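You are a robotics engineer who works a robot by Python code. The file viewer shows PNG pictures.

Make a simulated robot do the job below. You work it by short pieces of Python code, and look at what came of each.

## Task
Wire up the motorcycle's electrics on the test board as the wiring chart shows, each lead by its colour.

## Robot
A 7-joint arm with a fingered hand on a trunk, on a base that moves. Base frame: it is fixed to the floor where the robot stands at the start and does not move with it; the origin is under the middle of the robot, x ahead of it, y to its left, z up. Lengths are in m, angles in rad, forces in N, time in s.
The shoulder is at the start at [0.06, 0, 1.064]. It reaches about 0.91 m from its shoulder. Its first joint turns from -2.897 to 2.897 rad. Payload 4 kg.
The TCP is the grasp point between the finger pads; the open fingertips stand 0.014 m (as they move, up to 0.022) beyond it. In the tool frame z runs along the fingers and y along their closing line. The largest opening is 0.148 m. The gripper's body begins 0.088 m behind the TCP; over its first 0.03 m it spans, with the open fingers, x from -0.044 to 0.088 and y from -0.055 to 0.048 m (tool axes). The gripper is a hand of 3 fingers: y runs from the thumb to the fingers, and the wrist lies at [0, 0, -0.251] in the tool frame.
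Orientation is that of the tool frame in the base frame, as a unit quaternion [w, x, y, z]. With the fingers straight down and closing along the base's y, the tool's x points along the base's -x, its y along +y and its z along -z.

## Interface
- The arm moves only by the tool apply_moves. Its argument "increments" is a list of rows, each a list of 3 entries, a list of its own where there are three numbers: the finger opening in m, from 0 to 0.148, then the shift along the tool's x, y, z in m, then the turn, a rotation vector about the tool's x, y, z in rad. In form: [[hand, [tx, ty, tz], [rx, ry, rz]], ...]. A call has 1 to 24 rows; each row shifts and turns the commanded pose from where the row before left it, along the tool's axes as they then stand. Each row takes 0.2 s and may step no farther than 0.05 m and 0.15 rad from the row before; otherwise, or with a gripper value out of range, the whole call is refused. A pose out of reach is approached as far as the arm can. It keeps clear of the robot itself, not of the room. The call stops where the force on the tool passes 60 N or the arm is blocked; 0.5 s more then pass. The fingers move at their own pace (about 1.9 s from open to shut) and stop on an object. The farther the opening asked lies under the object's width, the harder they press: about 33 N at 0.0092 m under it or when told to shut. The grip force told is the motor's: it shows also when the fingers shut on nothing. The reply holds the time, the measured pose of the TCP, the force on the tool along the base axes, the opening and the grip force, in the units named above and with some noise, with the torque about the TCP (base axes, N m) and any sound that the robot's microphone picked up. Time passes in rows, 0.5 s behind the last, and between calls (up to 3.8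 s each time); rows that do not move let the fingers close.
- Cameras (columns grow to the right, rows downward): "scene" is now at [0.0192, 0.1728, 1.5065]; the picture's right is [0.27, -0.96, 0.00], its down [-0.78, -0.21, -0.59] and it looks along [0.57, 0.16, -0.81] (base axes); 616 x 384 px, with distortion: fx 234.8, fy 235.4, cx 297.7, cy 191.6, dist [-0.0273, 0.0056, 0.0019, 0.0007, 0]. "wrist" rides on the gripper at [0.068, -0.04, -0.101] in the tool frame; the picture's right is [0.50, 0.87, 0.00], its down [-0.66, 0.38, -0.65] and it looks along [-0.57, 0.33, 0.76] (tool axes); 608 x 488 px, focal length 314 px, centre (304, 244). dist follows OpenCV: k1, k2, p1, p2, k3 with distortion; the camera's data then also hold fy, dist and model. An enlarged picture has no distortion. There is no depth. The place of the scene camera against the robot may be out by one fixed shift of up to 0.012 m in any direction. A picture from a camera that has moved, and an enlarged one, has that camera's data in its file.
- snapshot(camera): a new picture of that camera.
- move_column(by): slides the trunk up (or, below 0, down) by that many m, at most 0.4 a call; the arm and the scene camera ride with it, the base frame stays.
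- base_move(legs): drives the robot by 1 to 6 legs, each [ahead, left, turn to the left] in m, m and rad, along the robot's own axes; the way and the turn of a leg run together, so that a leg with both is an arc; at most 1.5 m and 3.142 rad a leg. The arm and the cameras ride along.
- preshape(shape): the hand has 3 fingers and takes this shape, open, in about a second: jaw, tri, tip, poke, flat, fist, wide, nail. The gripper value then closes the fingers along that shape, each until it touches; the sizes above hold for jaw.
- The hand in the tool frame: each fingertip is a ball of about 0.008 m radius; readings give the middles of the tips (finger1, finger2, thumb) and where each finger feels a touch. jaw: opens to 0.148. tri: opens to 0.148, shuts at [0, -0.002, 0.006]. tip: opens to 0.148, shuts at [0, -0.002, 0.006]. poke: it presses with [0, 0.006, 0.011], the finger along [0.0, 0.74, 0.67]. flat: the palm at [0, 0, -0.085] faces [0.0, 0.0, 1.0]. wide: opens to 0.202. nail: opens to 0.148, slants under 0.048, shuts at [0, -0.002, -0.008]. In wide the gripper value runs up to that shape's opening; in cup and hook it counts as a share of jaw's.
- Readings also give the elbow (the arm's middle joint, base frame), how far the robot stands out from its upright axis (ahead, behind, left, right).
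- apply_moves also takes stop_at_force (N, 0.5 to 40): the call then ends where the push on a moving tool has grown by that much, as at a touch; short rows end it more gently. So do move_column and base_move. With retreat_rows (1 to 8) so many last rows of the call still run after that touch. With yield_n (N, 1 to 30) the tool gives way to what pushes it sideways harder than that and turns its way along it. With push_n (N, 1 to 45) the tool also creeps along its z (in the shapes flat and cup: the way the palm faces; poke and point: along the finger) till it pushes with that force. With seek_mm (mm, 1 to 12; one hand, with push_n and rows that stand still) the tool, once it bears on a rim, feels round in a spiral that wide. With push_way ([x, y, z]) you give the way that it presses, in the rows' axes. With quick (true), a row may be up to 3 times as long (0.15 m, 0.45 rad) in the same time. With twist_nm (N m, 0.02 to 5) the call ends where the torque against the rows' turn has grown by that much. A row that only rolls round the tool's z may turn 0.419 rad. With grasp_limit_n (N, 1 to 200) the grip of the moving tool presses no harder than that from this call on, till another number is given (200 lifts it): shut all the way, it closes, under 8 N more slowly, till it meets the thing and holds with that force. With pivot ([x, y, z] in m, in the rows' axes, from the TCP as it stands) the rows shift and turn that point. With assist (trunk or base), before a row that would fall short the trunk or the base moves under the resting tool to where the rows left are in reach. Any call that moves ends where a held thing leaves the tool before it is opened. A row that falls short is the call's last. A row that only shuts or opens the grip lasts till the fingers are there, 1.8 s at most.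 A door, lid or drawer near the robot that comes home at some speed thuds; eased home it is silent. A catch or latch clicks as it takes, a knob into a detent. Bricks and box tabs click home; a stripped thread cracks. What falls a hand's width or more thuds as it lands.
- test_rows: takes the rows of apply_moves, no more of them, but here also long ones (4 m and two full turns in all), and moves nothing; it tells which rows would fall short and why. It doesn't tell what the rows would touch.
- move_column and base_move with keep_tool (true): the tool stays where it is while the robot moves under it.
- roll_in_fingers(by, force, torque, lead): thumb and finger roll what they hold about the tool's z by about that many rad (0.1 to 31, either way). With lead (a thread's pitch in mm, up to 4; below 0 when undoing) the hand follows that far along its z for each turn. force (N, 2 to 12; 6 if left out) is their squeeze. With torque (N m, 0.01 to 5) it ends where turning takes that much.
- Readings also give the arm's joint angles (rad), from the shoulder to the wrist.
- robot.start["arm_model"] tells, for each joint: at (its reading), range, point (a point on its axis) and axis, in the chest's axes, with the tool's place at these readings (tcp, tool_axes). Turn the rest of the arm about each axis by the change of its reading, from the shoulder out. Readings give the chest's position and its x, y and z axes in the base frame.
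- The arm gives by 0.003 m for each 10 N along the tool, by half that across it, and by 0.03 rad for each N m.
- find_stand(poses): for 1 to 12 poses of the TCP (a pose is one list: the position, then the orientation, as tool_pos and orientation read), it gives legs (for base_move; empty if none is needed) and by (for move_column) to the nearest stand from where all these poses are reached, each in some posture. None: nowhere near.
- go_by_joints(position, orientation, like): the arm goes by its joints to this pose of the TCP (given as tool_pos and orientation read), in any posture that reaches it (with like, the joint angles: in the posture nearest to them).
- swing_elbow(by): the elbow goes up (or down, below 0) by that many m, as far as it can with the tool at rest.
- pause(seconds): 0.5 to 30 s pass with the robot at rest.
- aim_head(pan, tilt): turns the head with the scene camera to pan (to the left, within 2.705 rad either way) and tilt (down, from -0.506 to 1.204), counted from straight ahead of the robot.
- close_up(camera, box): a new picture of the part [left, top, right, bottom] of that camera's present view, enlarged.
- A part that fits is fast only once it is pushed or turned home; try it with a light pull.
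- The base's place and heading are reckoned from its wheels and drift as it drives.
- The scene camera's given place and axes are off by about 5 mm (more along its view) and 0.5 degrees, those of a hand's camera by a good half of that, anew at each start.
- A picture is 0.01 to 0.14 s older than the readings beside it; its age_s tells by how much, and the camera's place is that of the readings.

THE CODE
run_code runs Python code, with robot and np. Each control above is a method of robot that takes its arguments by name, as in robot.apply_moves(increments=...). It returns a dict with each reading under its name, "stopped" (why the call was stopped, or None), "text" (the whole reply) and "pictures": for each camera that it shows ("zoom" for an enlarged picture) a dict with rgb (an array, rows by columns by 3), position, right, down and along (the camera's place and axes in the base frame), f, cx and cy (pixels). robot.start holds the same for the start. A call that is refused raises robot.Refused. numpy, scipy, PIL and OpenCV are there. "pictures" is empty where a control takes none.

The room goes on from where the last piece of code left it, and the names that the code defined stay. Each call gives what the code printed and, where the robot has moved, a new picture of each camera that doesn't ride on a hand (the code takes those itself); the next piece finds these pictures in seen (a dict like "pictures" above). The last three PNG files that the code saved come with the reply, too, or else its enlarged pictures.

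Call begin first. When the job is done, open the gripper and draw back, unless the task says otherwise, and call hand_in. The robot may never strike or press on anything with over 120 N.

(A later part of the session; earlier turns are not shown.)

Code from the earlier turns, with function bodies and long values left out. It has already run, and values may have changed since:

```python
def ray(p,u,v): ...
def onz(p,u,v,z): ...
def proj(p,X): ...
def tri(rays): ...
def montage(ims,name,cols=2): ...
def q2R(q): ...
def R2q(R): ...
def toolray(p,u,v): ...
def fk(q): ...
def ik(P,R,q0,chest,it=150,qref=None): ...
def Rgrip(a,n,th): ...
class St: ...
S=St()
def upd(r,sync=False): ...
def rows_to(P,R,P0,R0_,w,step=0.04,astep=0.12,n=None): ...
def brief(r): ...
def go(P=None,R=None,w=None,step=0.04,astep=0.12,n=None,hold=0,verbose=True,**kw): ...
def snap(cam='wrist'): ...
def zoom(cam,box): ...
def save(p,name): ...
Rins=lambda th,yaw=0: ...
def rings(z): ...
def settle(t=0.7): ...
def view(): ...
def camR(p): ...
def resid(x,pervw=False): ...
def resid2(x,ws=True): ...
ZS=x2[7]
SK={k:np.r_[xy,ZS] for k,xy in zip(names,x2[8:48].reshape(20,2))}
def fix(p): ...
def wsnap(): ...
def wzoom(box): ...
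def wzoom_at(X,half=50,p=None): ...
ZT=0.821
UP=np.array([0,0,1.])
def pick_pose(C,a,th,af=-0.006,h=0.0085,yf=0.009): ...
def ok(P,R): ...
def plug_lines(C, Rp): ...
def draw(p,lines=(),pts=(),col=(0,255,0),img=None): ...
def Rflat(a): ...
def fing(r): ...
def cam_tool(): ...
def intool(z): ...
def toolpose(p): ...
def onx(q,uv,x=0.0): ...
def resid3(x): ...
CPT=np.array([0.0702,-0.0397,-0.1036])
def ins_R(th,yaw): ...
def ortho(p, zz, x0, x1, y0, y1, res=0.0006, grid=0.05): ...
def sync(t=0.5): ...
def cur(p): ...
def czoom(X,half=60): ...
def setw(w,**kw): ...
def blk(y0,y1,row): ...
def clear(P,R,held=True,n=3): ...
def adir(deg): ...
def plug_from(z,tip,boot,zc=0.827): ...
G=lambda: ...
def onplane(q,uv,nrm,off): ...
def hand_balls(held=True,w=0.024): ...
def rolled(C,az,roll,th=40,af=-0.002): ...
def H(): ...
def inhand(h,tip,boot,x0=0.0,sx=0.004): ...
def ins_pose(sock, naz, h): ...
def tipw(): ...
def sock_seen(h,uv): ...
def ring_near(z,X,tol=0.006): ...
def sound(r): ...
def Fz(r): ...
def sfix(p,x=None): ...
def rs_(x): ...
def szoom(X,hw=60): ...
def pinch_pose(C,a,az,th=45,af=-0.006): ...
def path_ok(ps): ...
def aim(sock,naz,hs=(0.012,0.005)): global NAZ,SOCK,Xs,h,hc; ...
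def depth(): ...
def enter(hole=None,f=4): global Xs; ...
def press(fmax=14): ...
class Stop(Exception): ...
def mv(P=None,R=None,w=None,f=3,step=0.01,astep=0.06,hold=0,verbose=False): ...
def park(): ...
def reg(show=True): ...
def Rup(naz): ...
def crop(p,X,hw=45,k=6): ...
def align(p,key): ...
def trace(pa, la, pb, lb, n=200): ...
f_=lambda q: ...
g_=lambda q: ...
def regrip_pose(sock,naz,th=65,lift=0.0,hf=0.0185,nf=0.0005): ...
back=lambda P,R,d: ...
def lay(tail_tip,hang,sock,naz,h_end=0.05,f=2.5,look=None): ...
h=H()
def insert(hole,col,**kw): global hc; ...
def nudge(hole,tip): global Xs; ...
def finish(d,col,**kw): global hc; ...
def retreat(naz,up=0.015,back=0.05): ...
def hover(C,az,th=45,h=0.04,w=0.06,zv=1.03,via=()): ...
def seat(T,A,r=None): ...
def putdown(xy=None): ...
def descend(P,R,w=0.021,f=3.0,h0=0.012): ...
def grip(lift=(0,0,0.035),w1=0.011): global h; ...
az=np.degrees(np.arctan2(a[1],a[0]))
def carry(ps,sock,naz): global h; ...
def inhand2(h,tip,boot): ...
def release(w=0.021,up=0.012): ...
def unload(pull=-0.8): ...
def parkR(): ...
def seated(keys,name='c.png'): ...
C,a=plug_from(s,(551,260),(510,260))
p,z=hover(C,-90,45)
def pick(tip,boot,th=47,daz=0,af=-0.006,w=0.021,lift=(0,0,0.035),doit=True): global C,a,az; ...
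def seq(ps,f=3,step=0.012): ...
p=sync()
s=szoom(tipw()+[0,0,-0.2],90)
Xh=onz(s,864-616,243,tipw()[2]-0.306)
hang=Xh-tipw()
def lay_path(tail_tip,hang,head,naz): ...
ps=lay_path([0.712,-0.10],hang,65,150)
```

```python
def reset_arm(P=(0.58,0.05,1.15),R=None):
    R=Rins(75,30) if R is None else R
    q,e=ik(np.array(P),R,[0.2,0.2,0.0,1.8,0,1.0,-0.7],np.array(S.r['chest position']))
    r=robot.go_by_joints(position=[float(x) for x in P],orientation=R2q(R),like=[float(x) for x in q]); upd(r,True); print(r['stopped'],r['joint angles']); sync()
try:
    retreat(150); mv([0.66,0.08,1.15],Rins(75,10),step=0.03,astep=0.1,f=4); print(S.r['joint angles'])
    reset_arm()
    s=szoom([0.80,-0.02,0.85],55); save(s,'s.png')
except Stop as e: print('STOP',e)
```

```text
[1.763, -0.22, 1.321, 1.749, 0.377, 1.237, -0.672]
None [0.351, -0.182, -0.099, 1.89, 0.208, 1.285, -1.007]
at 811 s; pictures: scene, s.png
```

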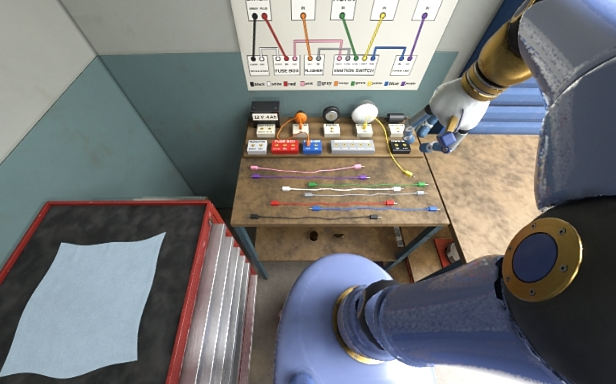

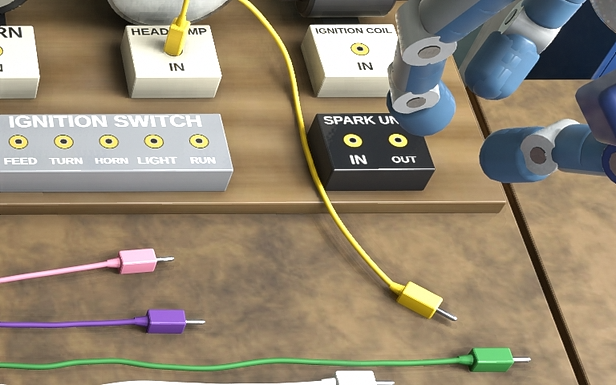

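```python
def to_plug(s,tip,boot,th=47,daz=0,**kw):
    global C,a,az,p,z
    C,a=plug_from(s,tip,boot); az=np.degrees(np.arctan2(a[1],a[0]))
    p,z=hover(C,az+daz,th,**kw)
to_plug(s,(457,319),(393,287),zv=1.0)
```

```text
plug [ 0.7279 -0.0874  0.827 ] az -126.5 len 0.0438
clear [('sp', 'f21', 27.8), ('board', 'f20', 35.8), ('ign', 'body', 75.1)] [('board', 'f21', 9.6), ('sp', 'f22', 13.0), ('ign', 'body', 40.0)]
[0.103, 1.03, -0.105, 1.152, -0.63, 1.433, -0.86]
at 828 s; pictures: scene, m.png
```

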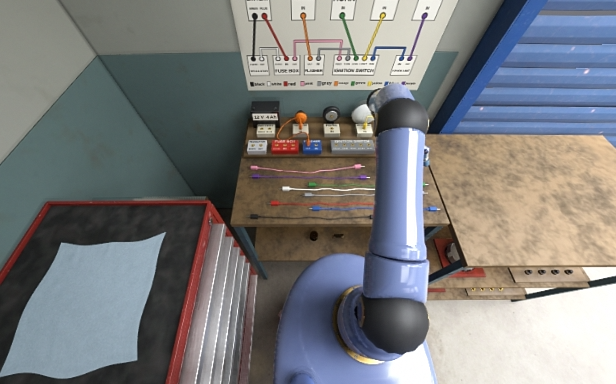

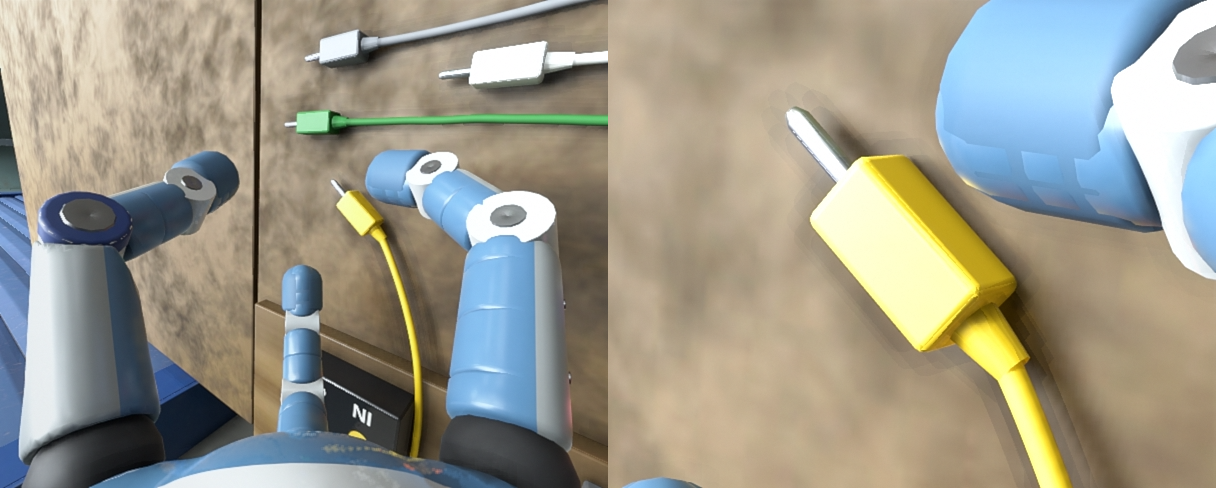

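```python
pick((183,110),(406,368))
```

```text
plug [ 0.7288 -0.0871  0.827 ] az -128.4 len 0.0454
[('board', 'f21', 8.9), ('sp', 'f22', 11.5), ('ign', 'body', 39.5)]
P[0.7326, -0.0844, 0.8398] F[-0.4, -0.7, 0.7] M[-0.02, -0.01, 0.03] w0.0226 ff0.0 stopped in row 6: the force on the tool changed by as much as was asked; the commanded pose now lies on the row's line, as far along as the tool got err [ 1.2 -0.7  4.6] [ 0.    -0.002 -0.002]
down [ 0.8 -0.8 -0.3] [-0.35, -0.38, 0.94] [[0.0131, 0.0134, 0.0146], [-0.0156, 0.0152, 0.013], None]
w0.0150 ff8.2 tips[[0.0109, 0.0034, 0.0041], [-0.0121, 0.0042, 0.0033], [-0.0005, -0.0096, 0.002]] touch[[0.0047, 0.0031, 0.0039], [-0.0072, 0.0039, 0.0037], [0.0009, -0.004, 0.0072]]
w0.0138 ff20.3 tips[[0.0102, 0.0038, 0.0046], [-0.0123, 0.0042, 0.0043], [-0.0006, -0.0038, 0.0019]] touch[[0.005, 0.0027, 0.0044], [-0.0071, 0.0028, 0.0041], [0.0008, -0.0011, 0.0063]]
at 841 s; pictures: scene, m.png
```

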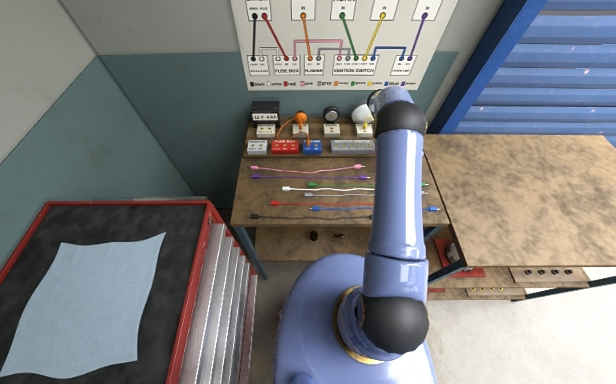

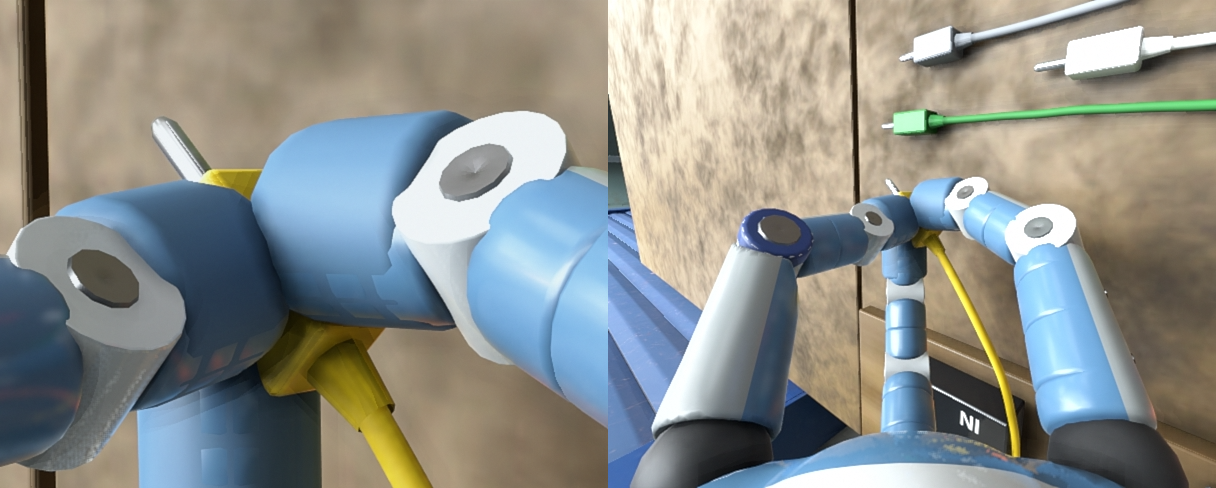

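```python
def inhand2(h,tip,boot,x0=None):
    if x0 is None:
        t=S.r.get('touch'); f=S.r['fingertips']; l=[f[0][0],f[1][0]]
        if t and t[0] and t[1]: l+=[t[0][0],t[1][0]]
        x0=0.7*np.mean(l)
    T,A=inhand(h,tip,boot,x0=x0); u=T-CPT; u=u-A*(u@A); u/=np.linalg.norm(u); T=T+0.0005*u; seat(T,A); return T,A
T,A=inhand2(h,(157,119),(377,417))
carry([ins_pose([0.75,-0.05,ZS],230,0.06),ins_pose([0.80,0.04,ZS],225,0.06)],'light',220)
```

```text
tip [-0.0001 -0.0125  0.0299] axis [ 0.0207 -0.6241  0.7811] len 0.0456 theta 51.4 skew 1.2 finger behind front 0.0163
f1 behind front 15.7  n 3.8 | f2 behind front 16.6  n 3.1 | th behind front 13.3  n 11.1 | 
clear [('ign', 'th0', 6.0), ('board', 'th0', 26.9), ('headb', 'f20', 54.1)]
[0.777, 0.731, 0.559, 1.655, 0.445, 0.553, -1.48]
at 855 s; pictures: scene, m.png
```

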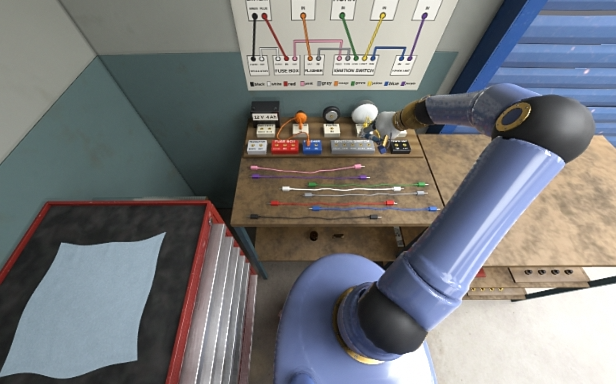

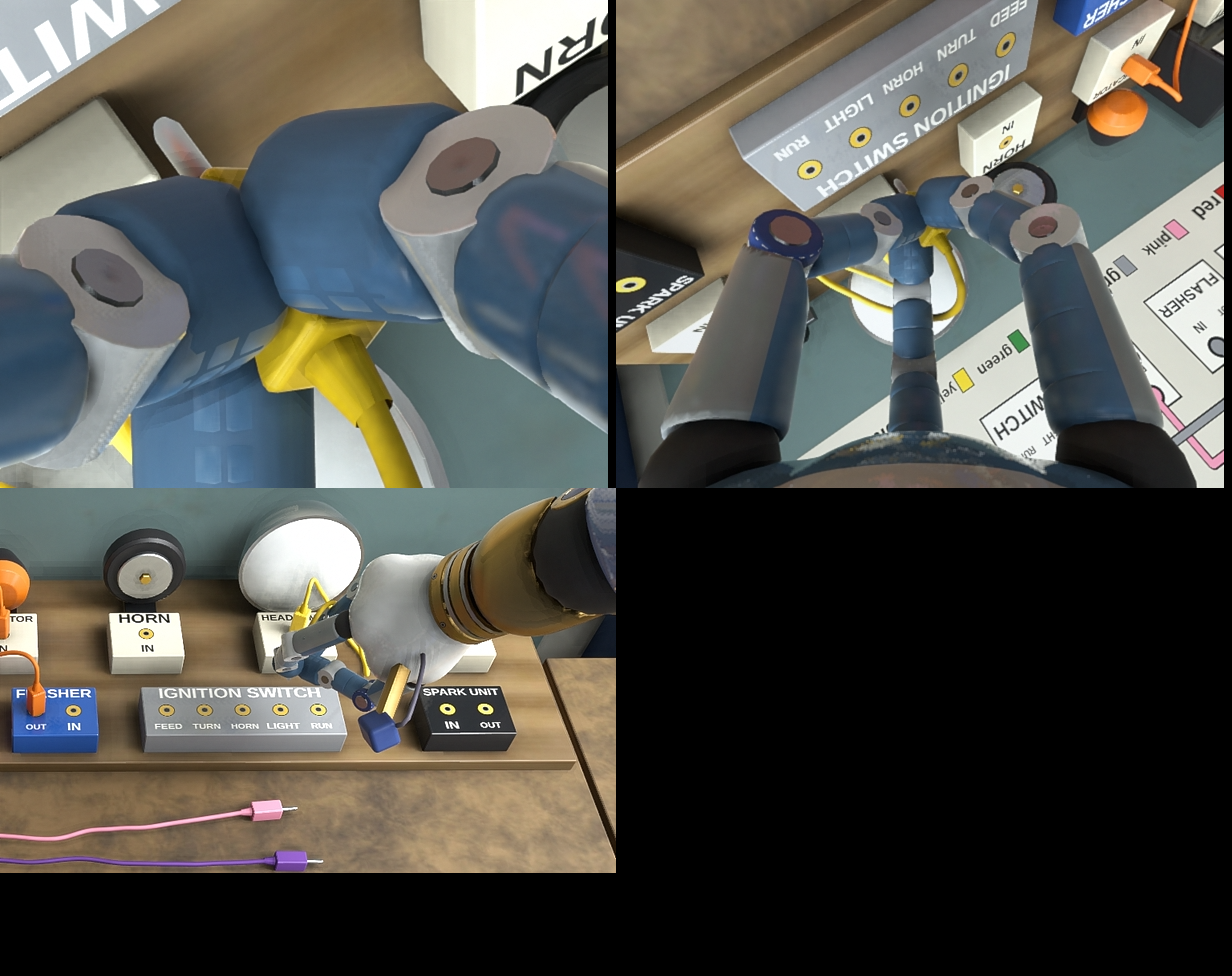

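```python
T,A=inhand2(h,(159,119),(373,413))
aim('light',220)
```

```text
tip [-0.0004 -0.0121  0.0308] axis [ 0.009  -0.6023  0.7982] len 0.0456 theta 53.0 skew 0.5 finger behind front 0.0169
f1 behind front 14.9  n 6.6 | f2 behind front 17.1  n 3.8 | th behind front 15.2  n 12.7 | 
h 0.012 ring [ 0.4 -0.7  0. ] tip-ring [-0.4 -0.6 12.3]
h 0.005 ring [-1.1 -0.2  0. ] tip-ring [1.2 0.8 4.9]
tip-ring [ 2.  -1.2  5.4] [ 0.0009  0.0041 -1.    ]
at 860 s; pictures: scene, m.png
```

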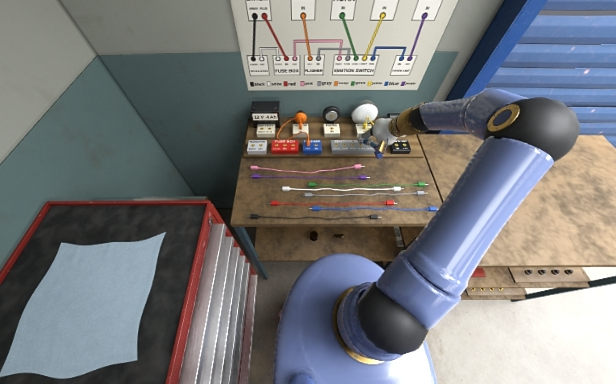

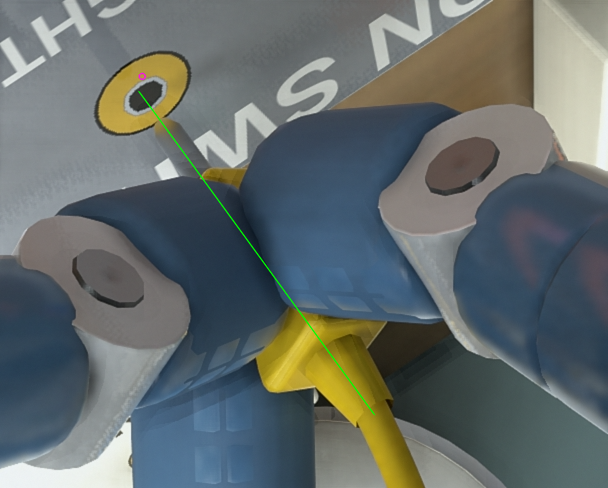

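```python
finish(enter((145,96)),'yellow')
```

```text
P[0.8377, 0.072, 0.8822] F[-1.4, 0.2, 0.7] M[-0.01, 0.05, -0.02] w0.0123 ff19.5 stopped in row 9: the force on the tool changed by as much as was asked; the commanded pose now lies on the row's line, as far along as the tool got err [-1.7  1.3  2.5] [-0.005  0.008 -0.002]
enter depth 3.6 [-0.69, 0.12, 0.37] []
  3.7 [-1.85, 0.76, 2.64] 
  5.6 [-1.59, 0.5, 2.51] 
  7.6 [-1.69, 0.45, 3.11] 
  7.6 [-1.8, -0.33, 4.77] 
  9.1 [-1.91, -1.12, 6.79] 
  9.4 [-2.78, -0.71, 8.52] 
  11.9 [-2.65, -0.41, 10.53] 
  12.3 [-2.63, 0.13, 7.79] 
  13.7 [-2.75, 0.19, 8.3] ['heard: snap']
  13.9 [-2.44, 0.45, 9.84] 
  15.5 [-2.87, -1.55, 13.69] 
pull: depth 12.9 [-2.88, 0.35, -1.11] []
open [1.53, 1.67, 5.66] [None, None, [0.0031, -0.0181, 0.0137]] []
[]
at 885 s; pictures: scene, m.png
```

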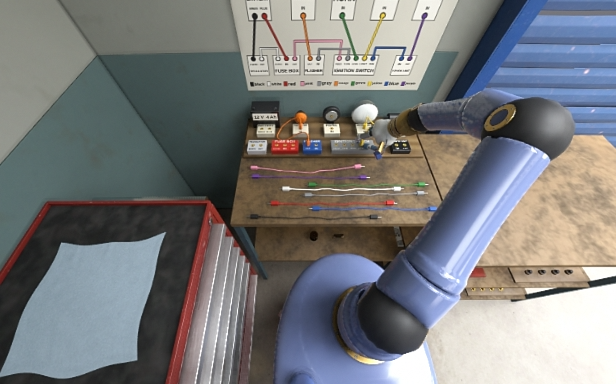

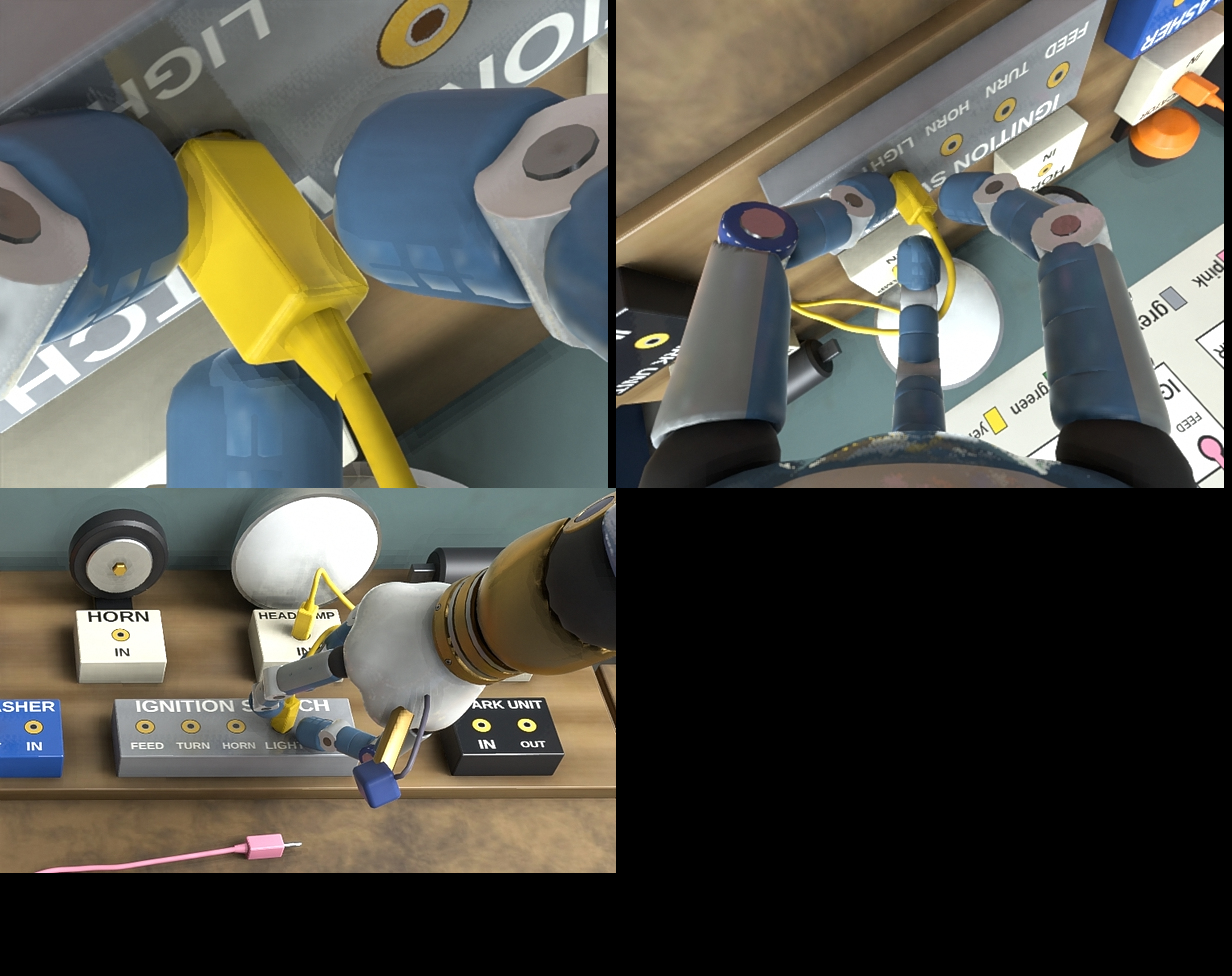

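```python
def retreat(naz,up=0.0,back=0.05,rise=0.015):
    if up: mv(S.P+[0,0,up],step=0.003,f=2)
    mv(S.P+back*adir(naz)+[0,0,rise],step=0.004,f=2)
    mv(S.P+0.04*adir(naz)+[-0.03,0,0.09],step=0.008,f=2)
def parkR():
    mv([0.58,-0.12,1.12],Rins(70,55),step=0.03,astep=0.1,f=4); sync(); print(S.r['joint angles'])
def overview(keys):
    global s
    parkR(); seated(keys); s=szoom([0.76,0.17,0.85],100); save(s,'s.png')
try: retreat(220); overview(['head','light'])
except Stop as e: print('STOP',e)
```

```text
[1.306, 0.262, 0.501, 1.532, 0.222, 1.445, -1.798]
at 904 s; pictures: scene, c.png, s.png
```

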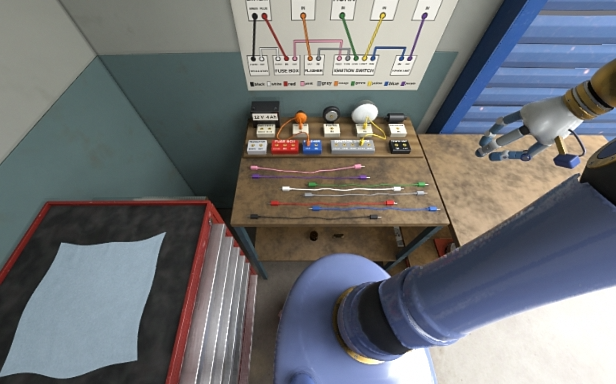

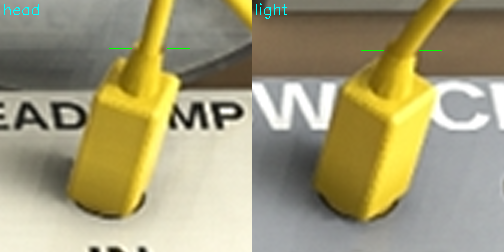

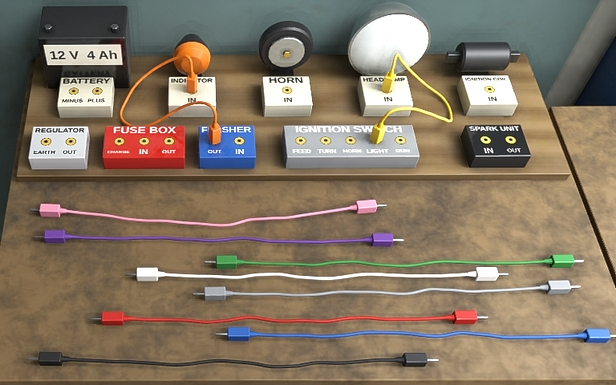

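```python
to_plug(s,(405,240),(365,239))
```

```text
plug [0.7115 0.0812 0.827 ] az -91.7 len 0.0467
clear [('board', 'f20', 53.4), ('ign', 'f21', 54.3), ('plug_light', 'f21', 77.3)] [('board', 'f21', 41.1), ('ign', 'f21', 50.5), ('plug_light', 'f21', 83.1)]
[0.162, 0.822, 0.543, 1.763, -1.182, 1.388, -0.527]
at 921 s; pictures: scene, m.png
```

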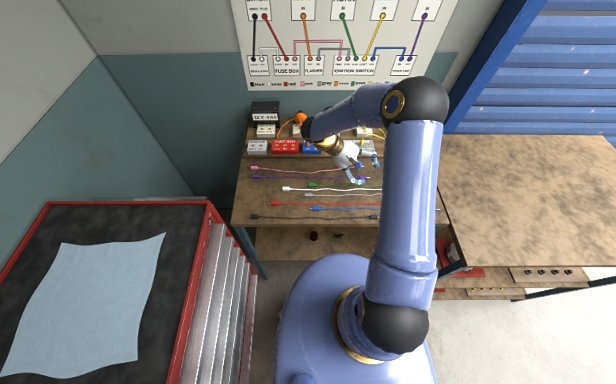

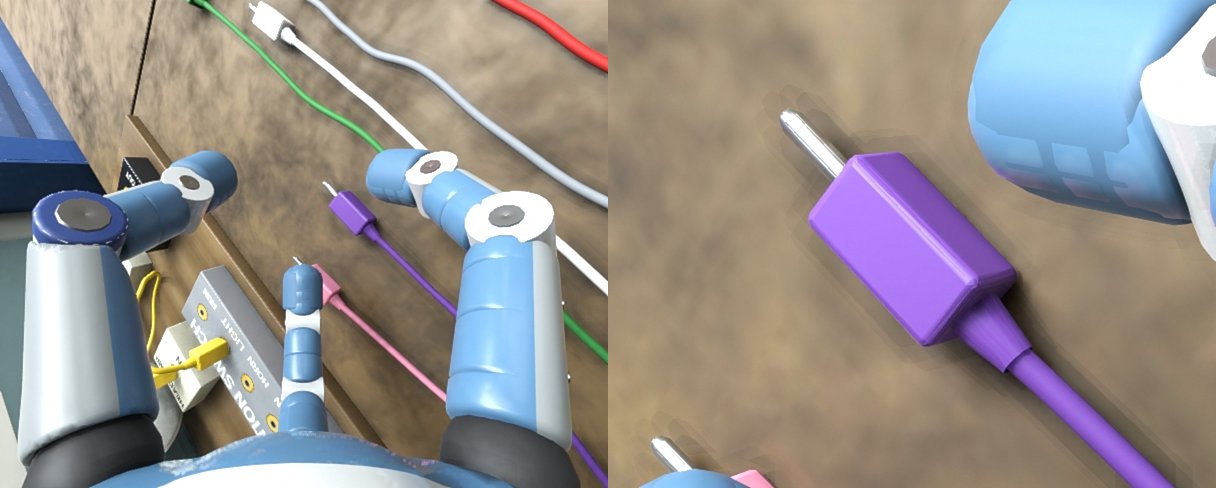

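```python
pick((176,114),(410,360),af=-0.0065)
```

```text
plug [0.7119 0.0817 0.827 ] az -90.5 len 0.0455
[('board', 'f21', 41.8), ('ign', 'f21', 51.3), ('plug_light', 'f21', 84.7)]
P[0.7108, 0.0866, 0.8391] F[0.7, 0.6, 2.1] M[-0.02, -0.02, -0.01] w0.0206 ff0.1 stopped in row 6: the force on the tool changed by as much as was asked; the commanded pose now lies on the row's line, as far along as the tool got err [-1.2  0.2  3.9] [ 0.004  0.002 -0.001]
down [-1.   0.2 -1. ] [0.3, 0.17, 1.85] [[0.0146, 0.0127, 0.0142], [-0.0148, 0.013, 0.0143], None]
w0.0105 ff0.0 tips[[0.0117, 0.0071, 0.006], [-0.0118, 0.0073, 0.0058], [0.0003, -0.0127, 0.0061]] touch[[0.0059, 0.0068, 0.0062], [-0.0058, 0.0069, 0.0067], None]
w0.0097 ff8.0 tips[[0.0111, 0.0037, 0.0051], [-0.0116, 0.0036, 0.0053], [-0.0004, -0.0064, 0.0031]] touch[[0.0063, 0.0039, 0.0052], [-0.0064, 0.0035, 0.0051], [0.0004, -0.002, 0.0067]]
w0.0094 ff20.0 tips[[0.0111, 0.0037, 0.0051], [-0.0114, 0.0035, 0.0051], [-0.0006, -0.004, 0.0016]] touch[[0.0065, 0.0039, 0.0047], [-0.0056, 0.0044, 0.0046], [0.0006, 0.0003, 0.0063]]
at 937 s; pictures: scene, m.png
```

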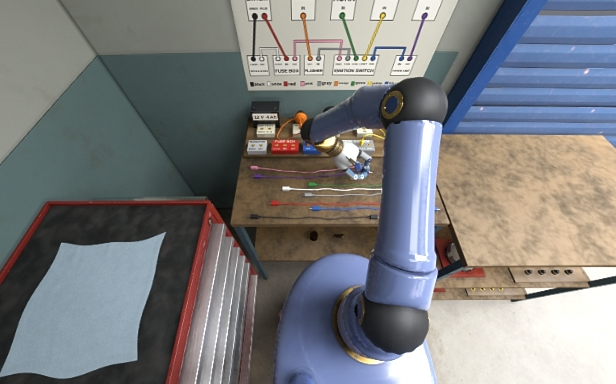

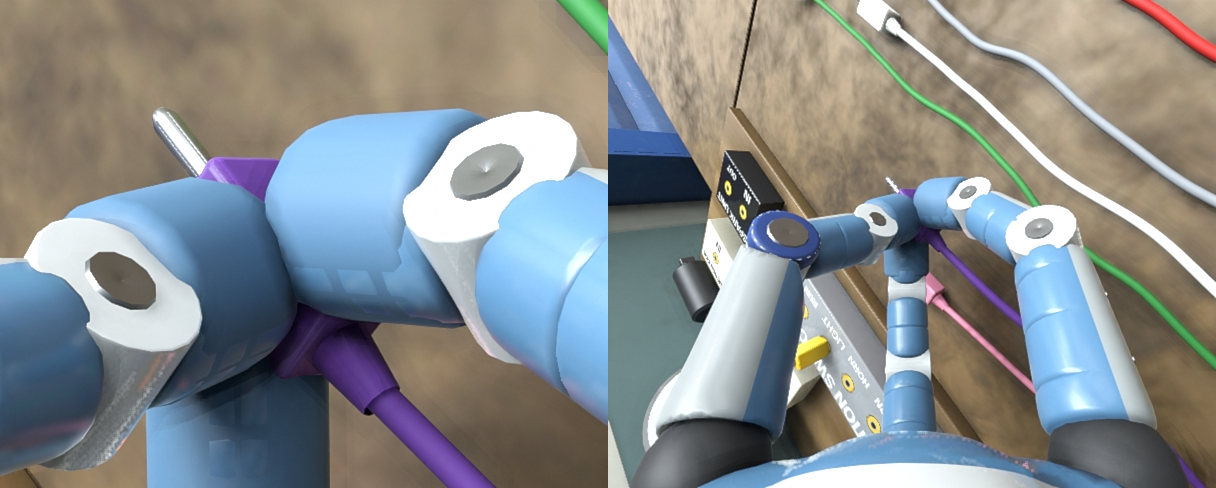

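```python
T,A=inhand2(h,(158,110),(383,400))
def hoist(B,dirn,naz):
    # B: centre of the other plug; dirn: unit vector from it toward the held plug
    B=np.r_[B[:2],0]; u=np.array(dirn,float)
    return [ins_pose(B+u*d+[0,0,zz],naz,0) for d,zz in ((0.307,0.90),(0.217,1.02),(0.097,1.10),(0.042,1.15),(0.042,1.19))]
try:
    seq(hoist([0.715,0.47],[0,-1,0],262))
    seq([ins_pose([0.72,0.15,1.19],215,0),ins_pose([0.71,-0.26,1.19],160,0)],step=0.02)
except Stop as e: print('STOP',e)
robot.pause(seconds=2); p=sync(); s=szoom(tipw()+[0,0,-0.22],80); print(S.r['joint angles'])
save(s,'m.png')
```

```text
tip [ 0.0002 -0.0126  0.0315] axis [ 0.0065 -0.6334  0.7738] len 0.0456 theta 50.7 skew 0.4 finger behind front 0.0176
f1 behind front 16.7  n 4.6 | f2 behind front 16.7  n 4.6 | th behind front 14.6  n 12.7 | 
[1.576, 0.489, 1.121, 1.232, -0.297, 1.002, -0.243]
at 993 s; pictures: scene, m.png
```

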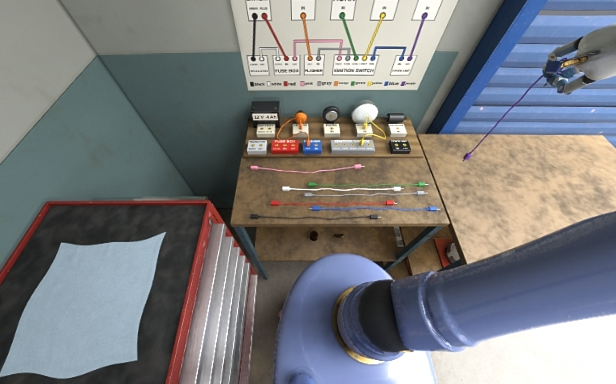

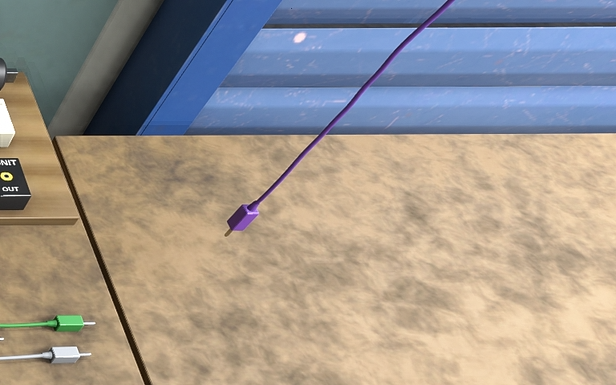

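```python
Xh=onz(s,226,235,tipw()[2]-0.306); hang=Xh-tipw(); print(hang,S.r['elbow'])
ps=lay_path([0.735,-0.275],hang,70,160)
if path_ok(ps+[ins_pose(SK['coil'],160,0.07),ins_pose(SK['coil'],160,-0.02)]):
    try:
        seq(ps[:1]); robot.pause(seconds=2); seq(ps[1:],step=0.005)
        carry([ins_pose(SK['coil']+[-0.03,-0.03,0],160,0.09)],'coil',160)
    except Stop as e: print('STOP',e)
```

```text
[ 0.0305  0.0016 -0.306 ] [0.2866, -0.0204, 1.3533]
clear [('coilb', 'th0', 7.2), ('sp', 'th1', 7.2), ('coilx', 'f10', 25.7)]
[0.536, 0.826, 0.316, 1.386, -0.698, 0.319, 0.546]
at 1020 s; pictures: scene, m.png
```

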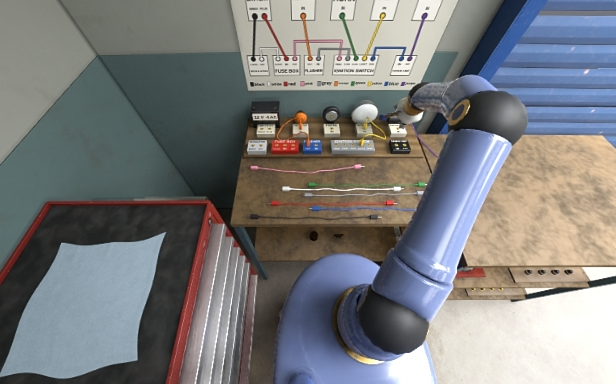

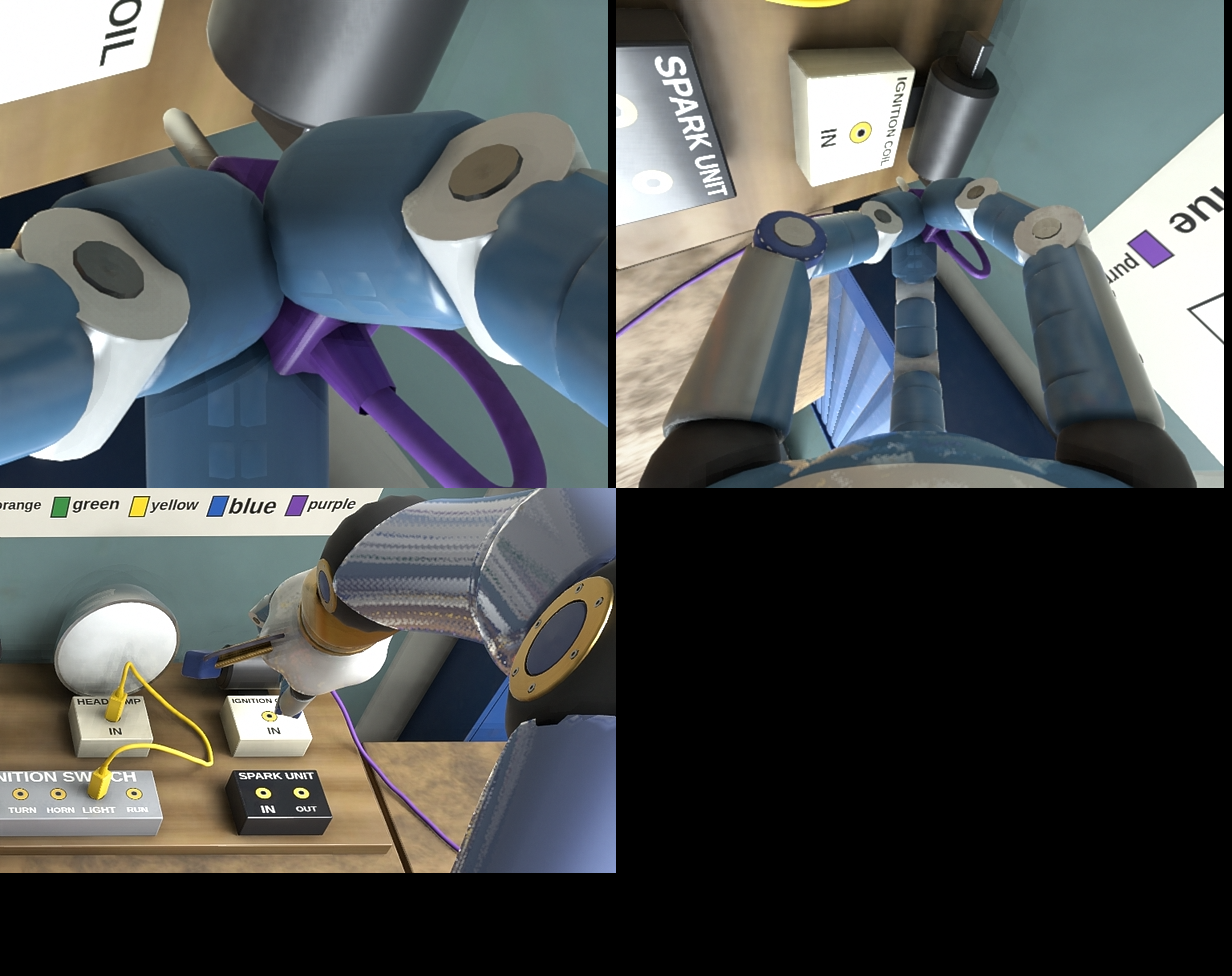

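```python
T,A=inhand2(h,(169,111),(378,400))
aim('coil',160)
```

```text
tip [-0.     -0.0111  0.033 ] axis [ 0.0063 -0.5898  0.8075] len 0.0456 theta 53.9 skew 0.4 finger behind front 0.0181
f1 behind front 18.2  n 5.5 | f2 behind front 19.2  n 4.5 | th behind front 13.8  n 13.5 | 
h 0.012 ring [ 0.5 -0.2  0. ] tip-ring [-1.5  0.5 11.5]
h 0.005 ring [ 0.3 -0.4  0. ] tip-ring [ 0.2 -0.2  5.6]
tip-ring [-0.2  0.2  3.4] [ 0.0006  0.0019 -1.    ]
at 1025 s; pictures: scene, m.png
```

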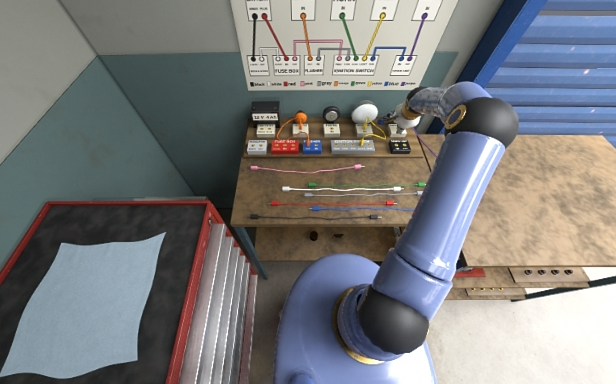

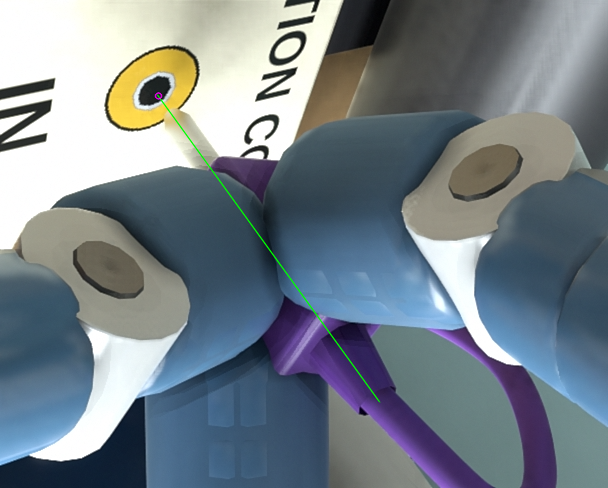

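```python
def press(fmax=14.5):
    snapd=False; log=[]
    for i in range(18):
        r=go(S.P+[0,0,-0.0015],hold=3,verbose=False); F=Fz(r); sn=sound(r); snapd|=bool(sn)
        log.append('%.1f:%.1f%s'%(depth(),F[2],'(%s)'%sn[0] if sn else ''))
        if (snapd and F[2]>10.5) or F[2]>fmax or np.hypot(F[0],F[1])>7: break
    print(' '.join(log),F); return snapd
finish(enter((155,90)),'purple')
```

```text
enter depth 3.3 [-0.34, -1.37, 2.4] []
4.1:3.9 4.3:4.2 7.0:4.9 7.6:5.7 8.0:8.4 7.1:10.2 7.6:11.9 9.5:13.4 9.5:13.6 9.8:14.3 15.8:11.2(heard: snap) [-0.31, -1.57, 11.17]
pull: depth 13.2 [0.62, -2.81, -1.91] []
open [0.54, 0.09, 1.7] [None, None, [0.0026, -0.0179, 0.0146]] []
[]
at 1050 s; pictures: scene, m.png
```

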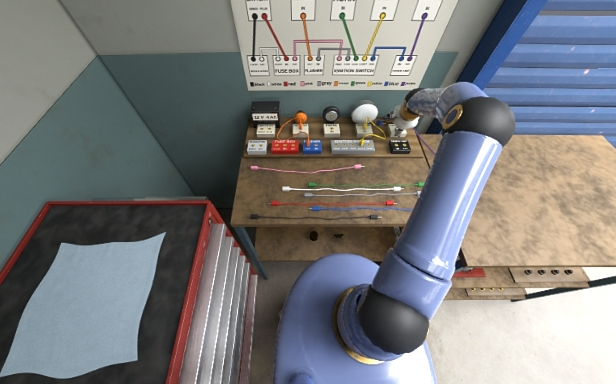

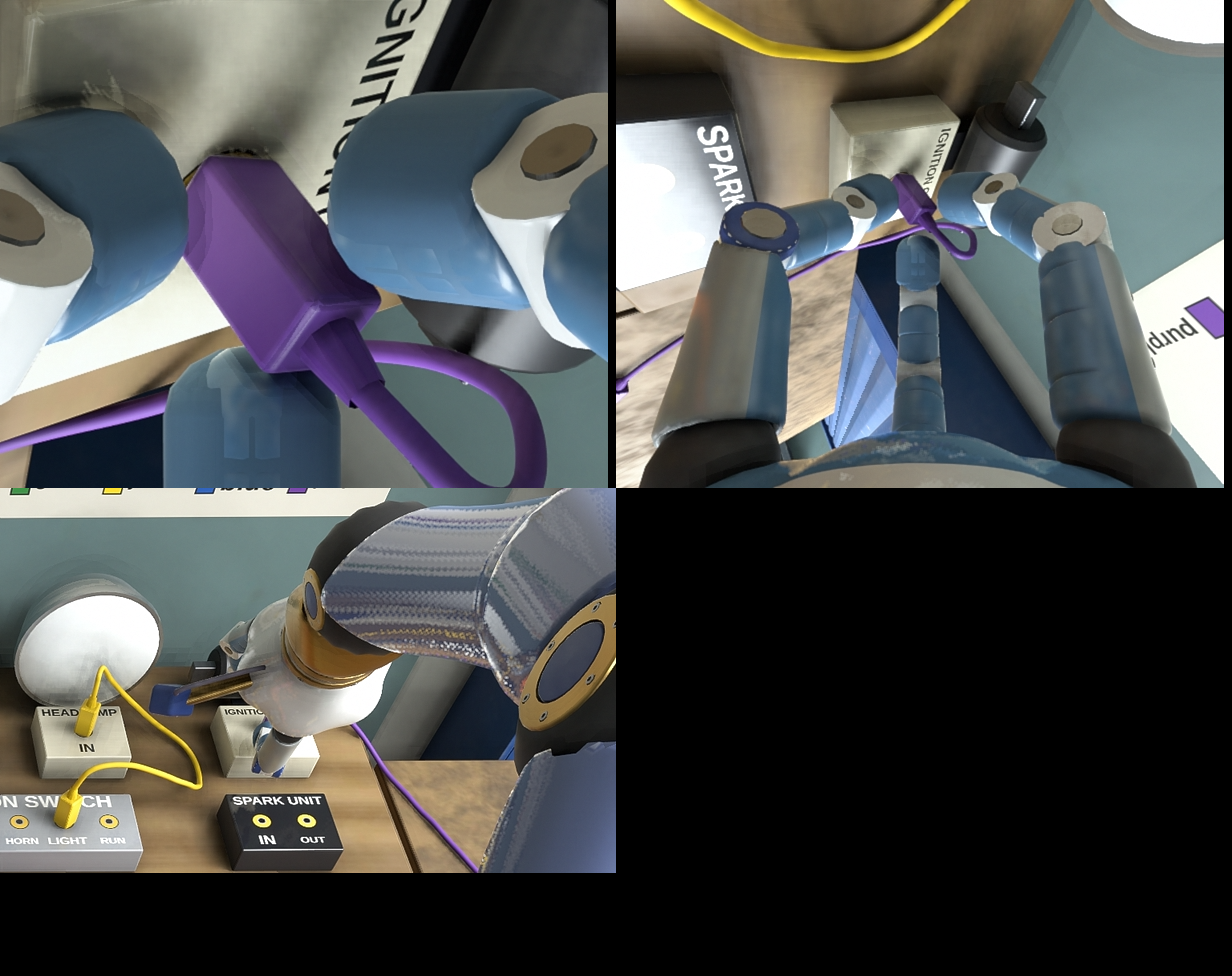

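```python
press.__defaults__=(20,)
try:
    mv(S.P+0.015*adir(160)+[0,0,0.04],step=0.004,f=2); retreat(175,back=0.03,rise=0.03)
    mv([0.62,0.08,1.10],Rins(80,50),step=0.03,astep=0.1,f=4); p=sync()
    s=czoom([0.74,-0.24,0.83],100); montage([p['rgb'],s['rgb']],'m.png')
except Stop as e: print('STOP',e)
```

```text
at 1071 s; pictures: scene, m.png
```

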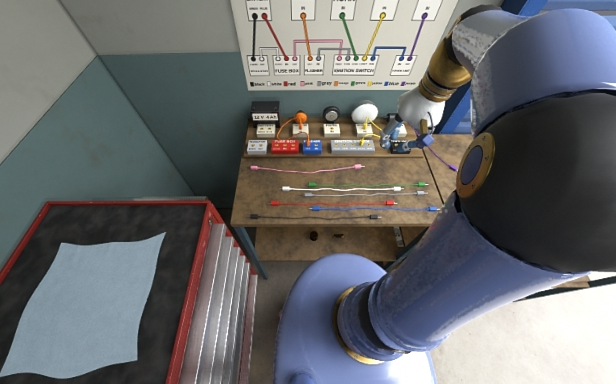

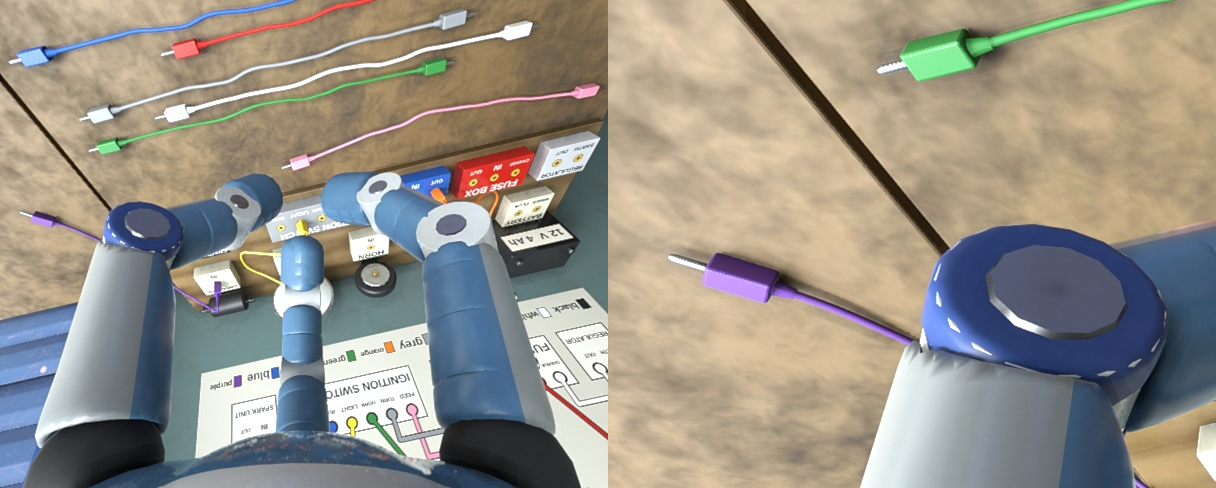

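```python
sp=s
to_plug(s,(669-608,258),(796-608,294),zv=0.95,th=45)
```

```text
plug [ 0.7572 -0.26    0.827 ] az -134.5 len 0.0458
would fall short: row 4, 5, 6 (row 4: the arm is stretched; short by 0.036 m and 0.087 rad; no clear posture reaches the last pose from here; it does with the base 0.1 m ahead and 0.0 to the left; it does with the tool turned by [0.087, -0.454, 0.262] rad about the base axes; with assist the robot looks for a place from which the rows are in reach)
fingertips at the last pose, as now bent (base frame): [[0.75, -0.243, 0.83], [0.772, -0.266, 0.829], [0.747, -0.269, 0.848]]
at 1071 s; pictures: scene
```

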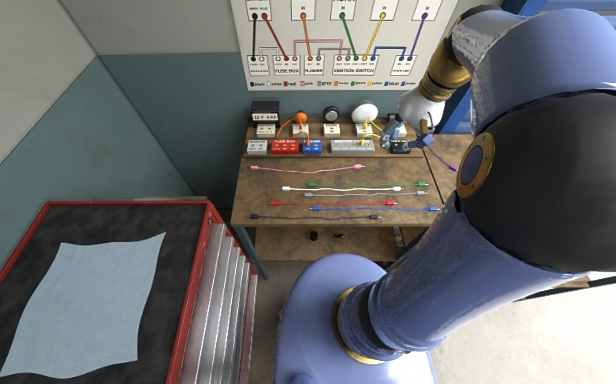

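```python
for azz,th in ((-120,43),(-117,43),(-114,43)):
    P,R=pick_pose(C,adir(azz),th)
    if path_ok([(np.r_[P[:2],0.95],R),(P,R)]): break
print(azz); p,z=hover(C,azz,th,zv=0.95)
```

```text
-120
clear [('board', 'f11', 78.6), ('sp', 'body', 92.1), ('coilb', 'body', 125.8)] [('board', 'body', 52.4), ('sp', 'body', 60.4), ('coilb', 'body', 101.1)]
[0.599, 1.271, 0.531, 0.707, -1.239, 1.524, -1.147]
at 1091 s; pictures: scene, m.png
```

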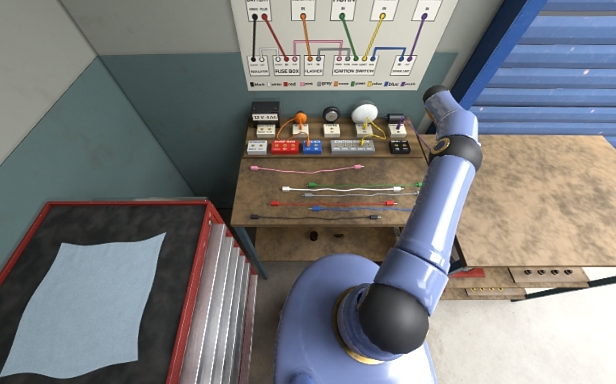

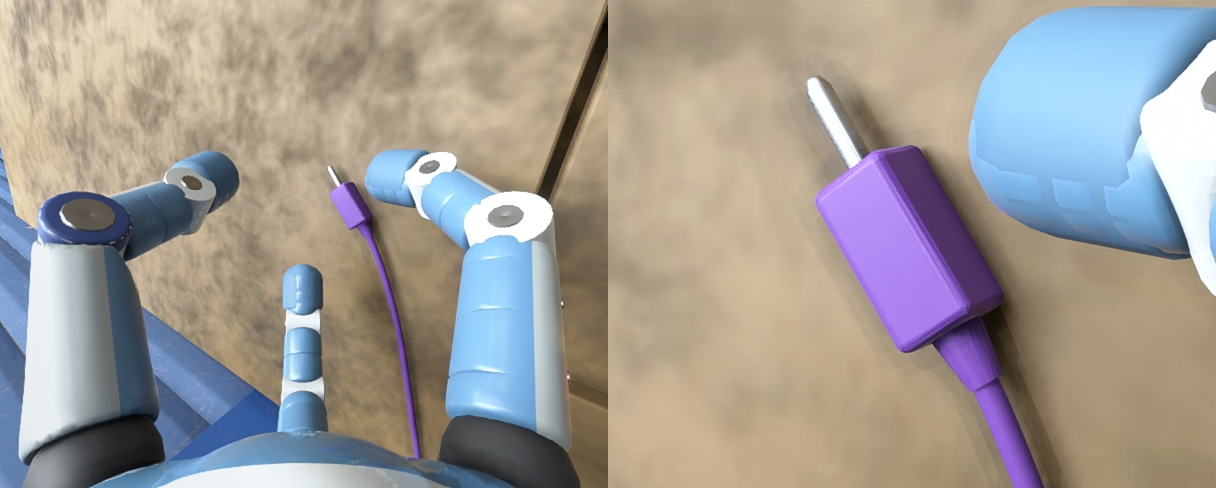

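```python
print(tri([ray(z,205,77),ray(sp,669-608,258)]),tri([ray(z,379,386),ray(sp,796-608,294)]))
C,a=plug_from(z,(205,77),(379,386)); az=np.degrees(np.arctan2(a[1],a[0]))
pick((205,77),(379,386),th=44,daz=-120-az,af=-0.0055)
```

```text
(array([ 0.739 , -0.2777,  0.8274]), [np.float64(0.00026944803988525323), np.float64(0.0002694480398852509)]) (array([ 0.7728, -0.2473,  0.8251]), [np.float64(0.0003797401374202952), np.float64(0.00037974013742018726)])
plug [ 0.758 -0.26   0.827] az -136.7 len 0.0457
plug [ 0.758 -0.26   0.827] az -136.7 len 0.0457
[('board', 'body', 50.9), ('sp', 'body', 58.9), ('coilb', 'body', 97.8)]
P[0.7627, -0.2578, 0.8386] F[1.5, -1.3, 2.0] M[-0.01, 0.05, 0.02] w0.0190 ff0.1 stopped in row 5: the force on the tool changed by as much as was asked; the commanded pose now lies on the row's line, as far along as the tool got err [1.9 0.4 3.5] [ 0.004 -0.001 -0.   ]
down [-0.4 -0.5 -1. ] [0.61, 0.06, 2.78] [[0.0124, 0.013, 0.0151], [-0.0124, 0.0128, 0.0148], None]
w0.0114 ff0.0 tips[[0.0125, 0.0077, 0.0054], [-0.0129, 0.0071, 0.0059], [0.0003, -0.0131, 0.006]] touch[[0.0058, 0.0059, 0.0071], [-0.0063, 0.0077, 0.0048], None]
w0.0110 ff8.0 tips[[0.0116, 0.0033, 0.0045], [-0.0124, 0.0043, 0.0053], [0.0005, -0.0076, 0.0027]] touch[[0.0054, 0.0029, 0.0064], [-0.0059, 0.0054, 0.0043], [-0.0004, -0.0025, 0.008]]
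w0.0096 ff19.9 tips[[0.0111, 0.0045, 0.0049], [-0.0108, 0.0044, 0.0046], [-0.0003, -0.0042, 0.0009]] touch[[0.0059, 0.0029, 0.0051], [-0.0059, 0.0042, 0.0034], [0.0008, -0.0019, 0.0072]]
at 1107 s; pictures: scene, m.png
```

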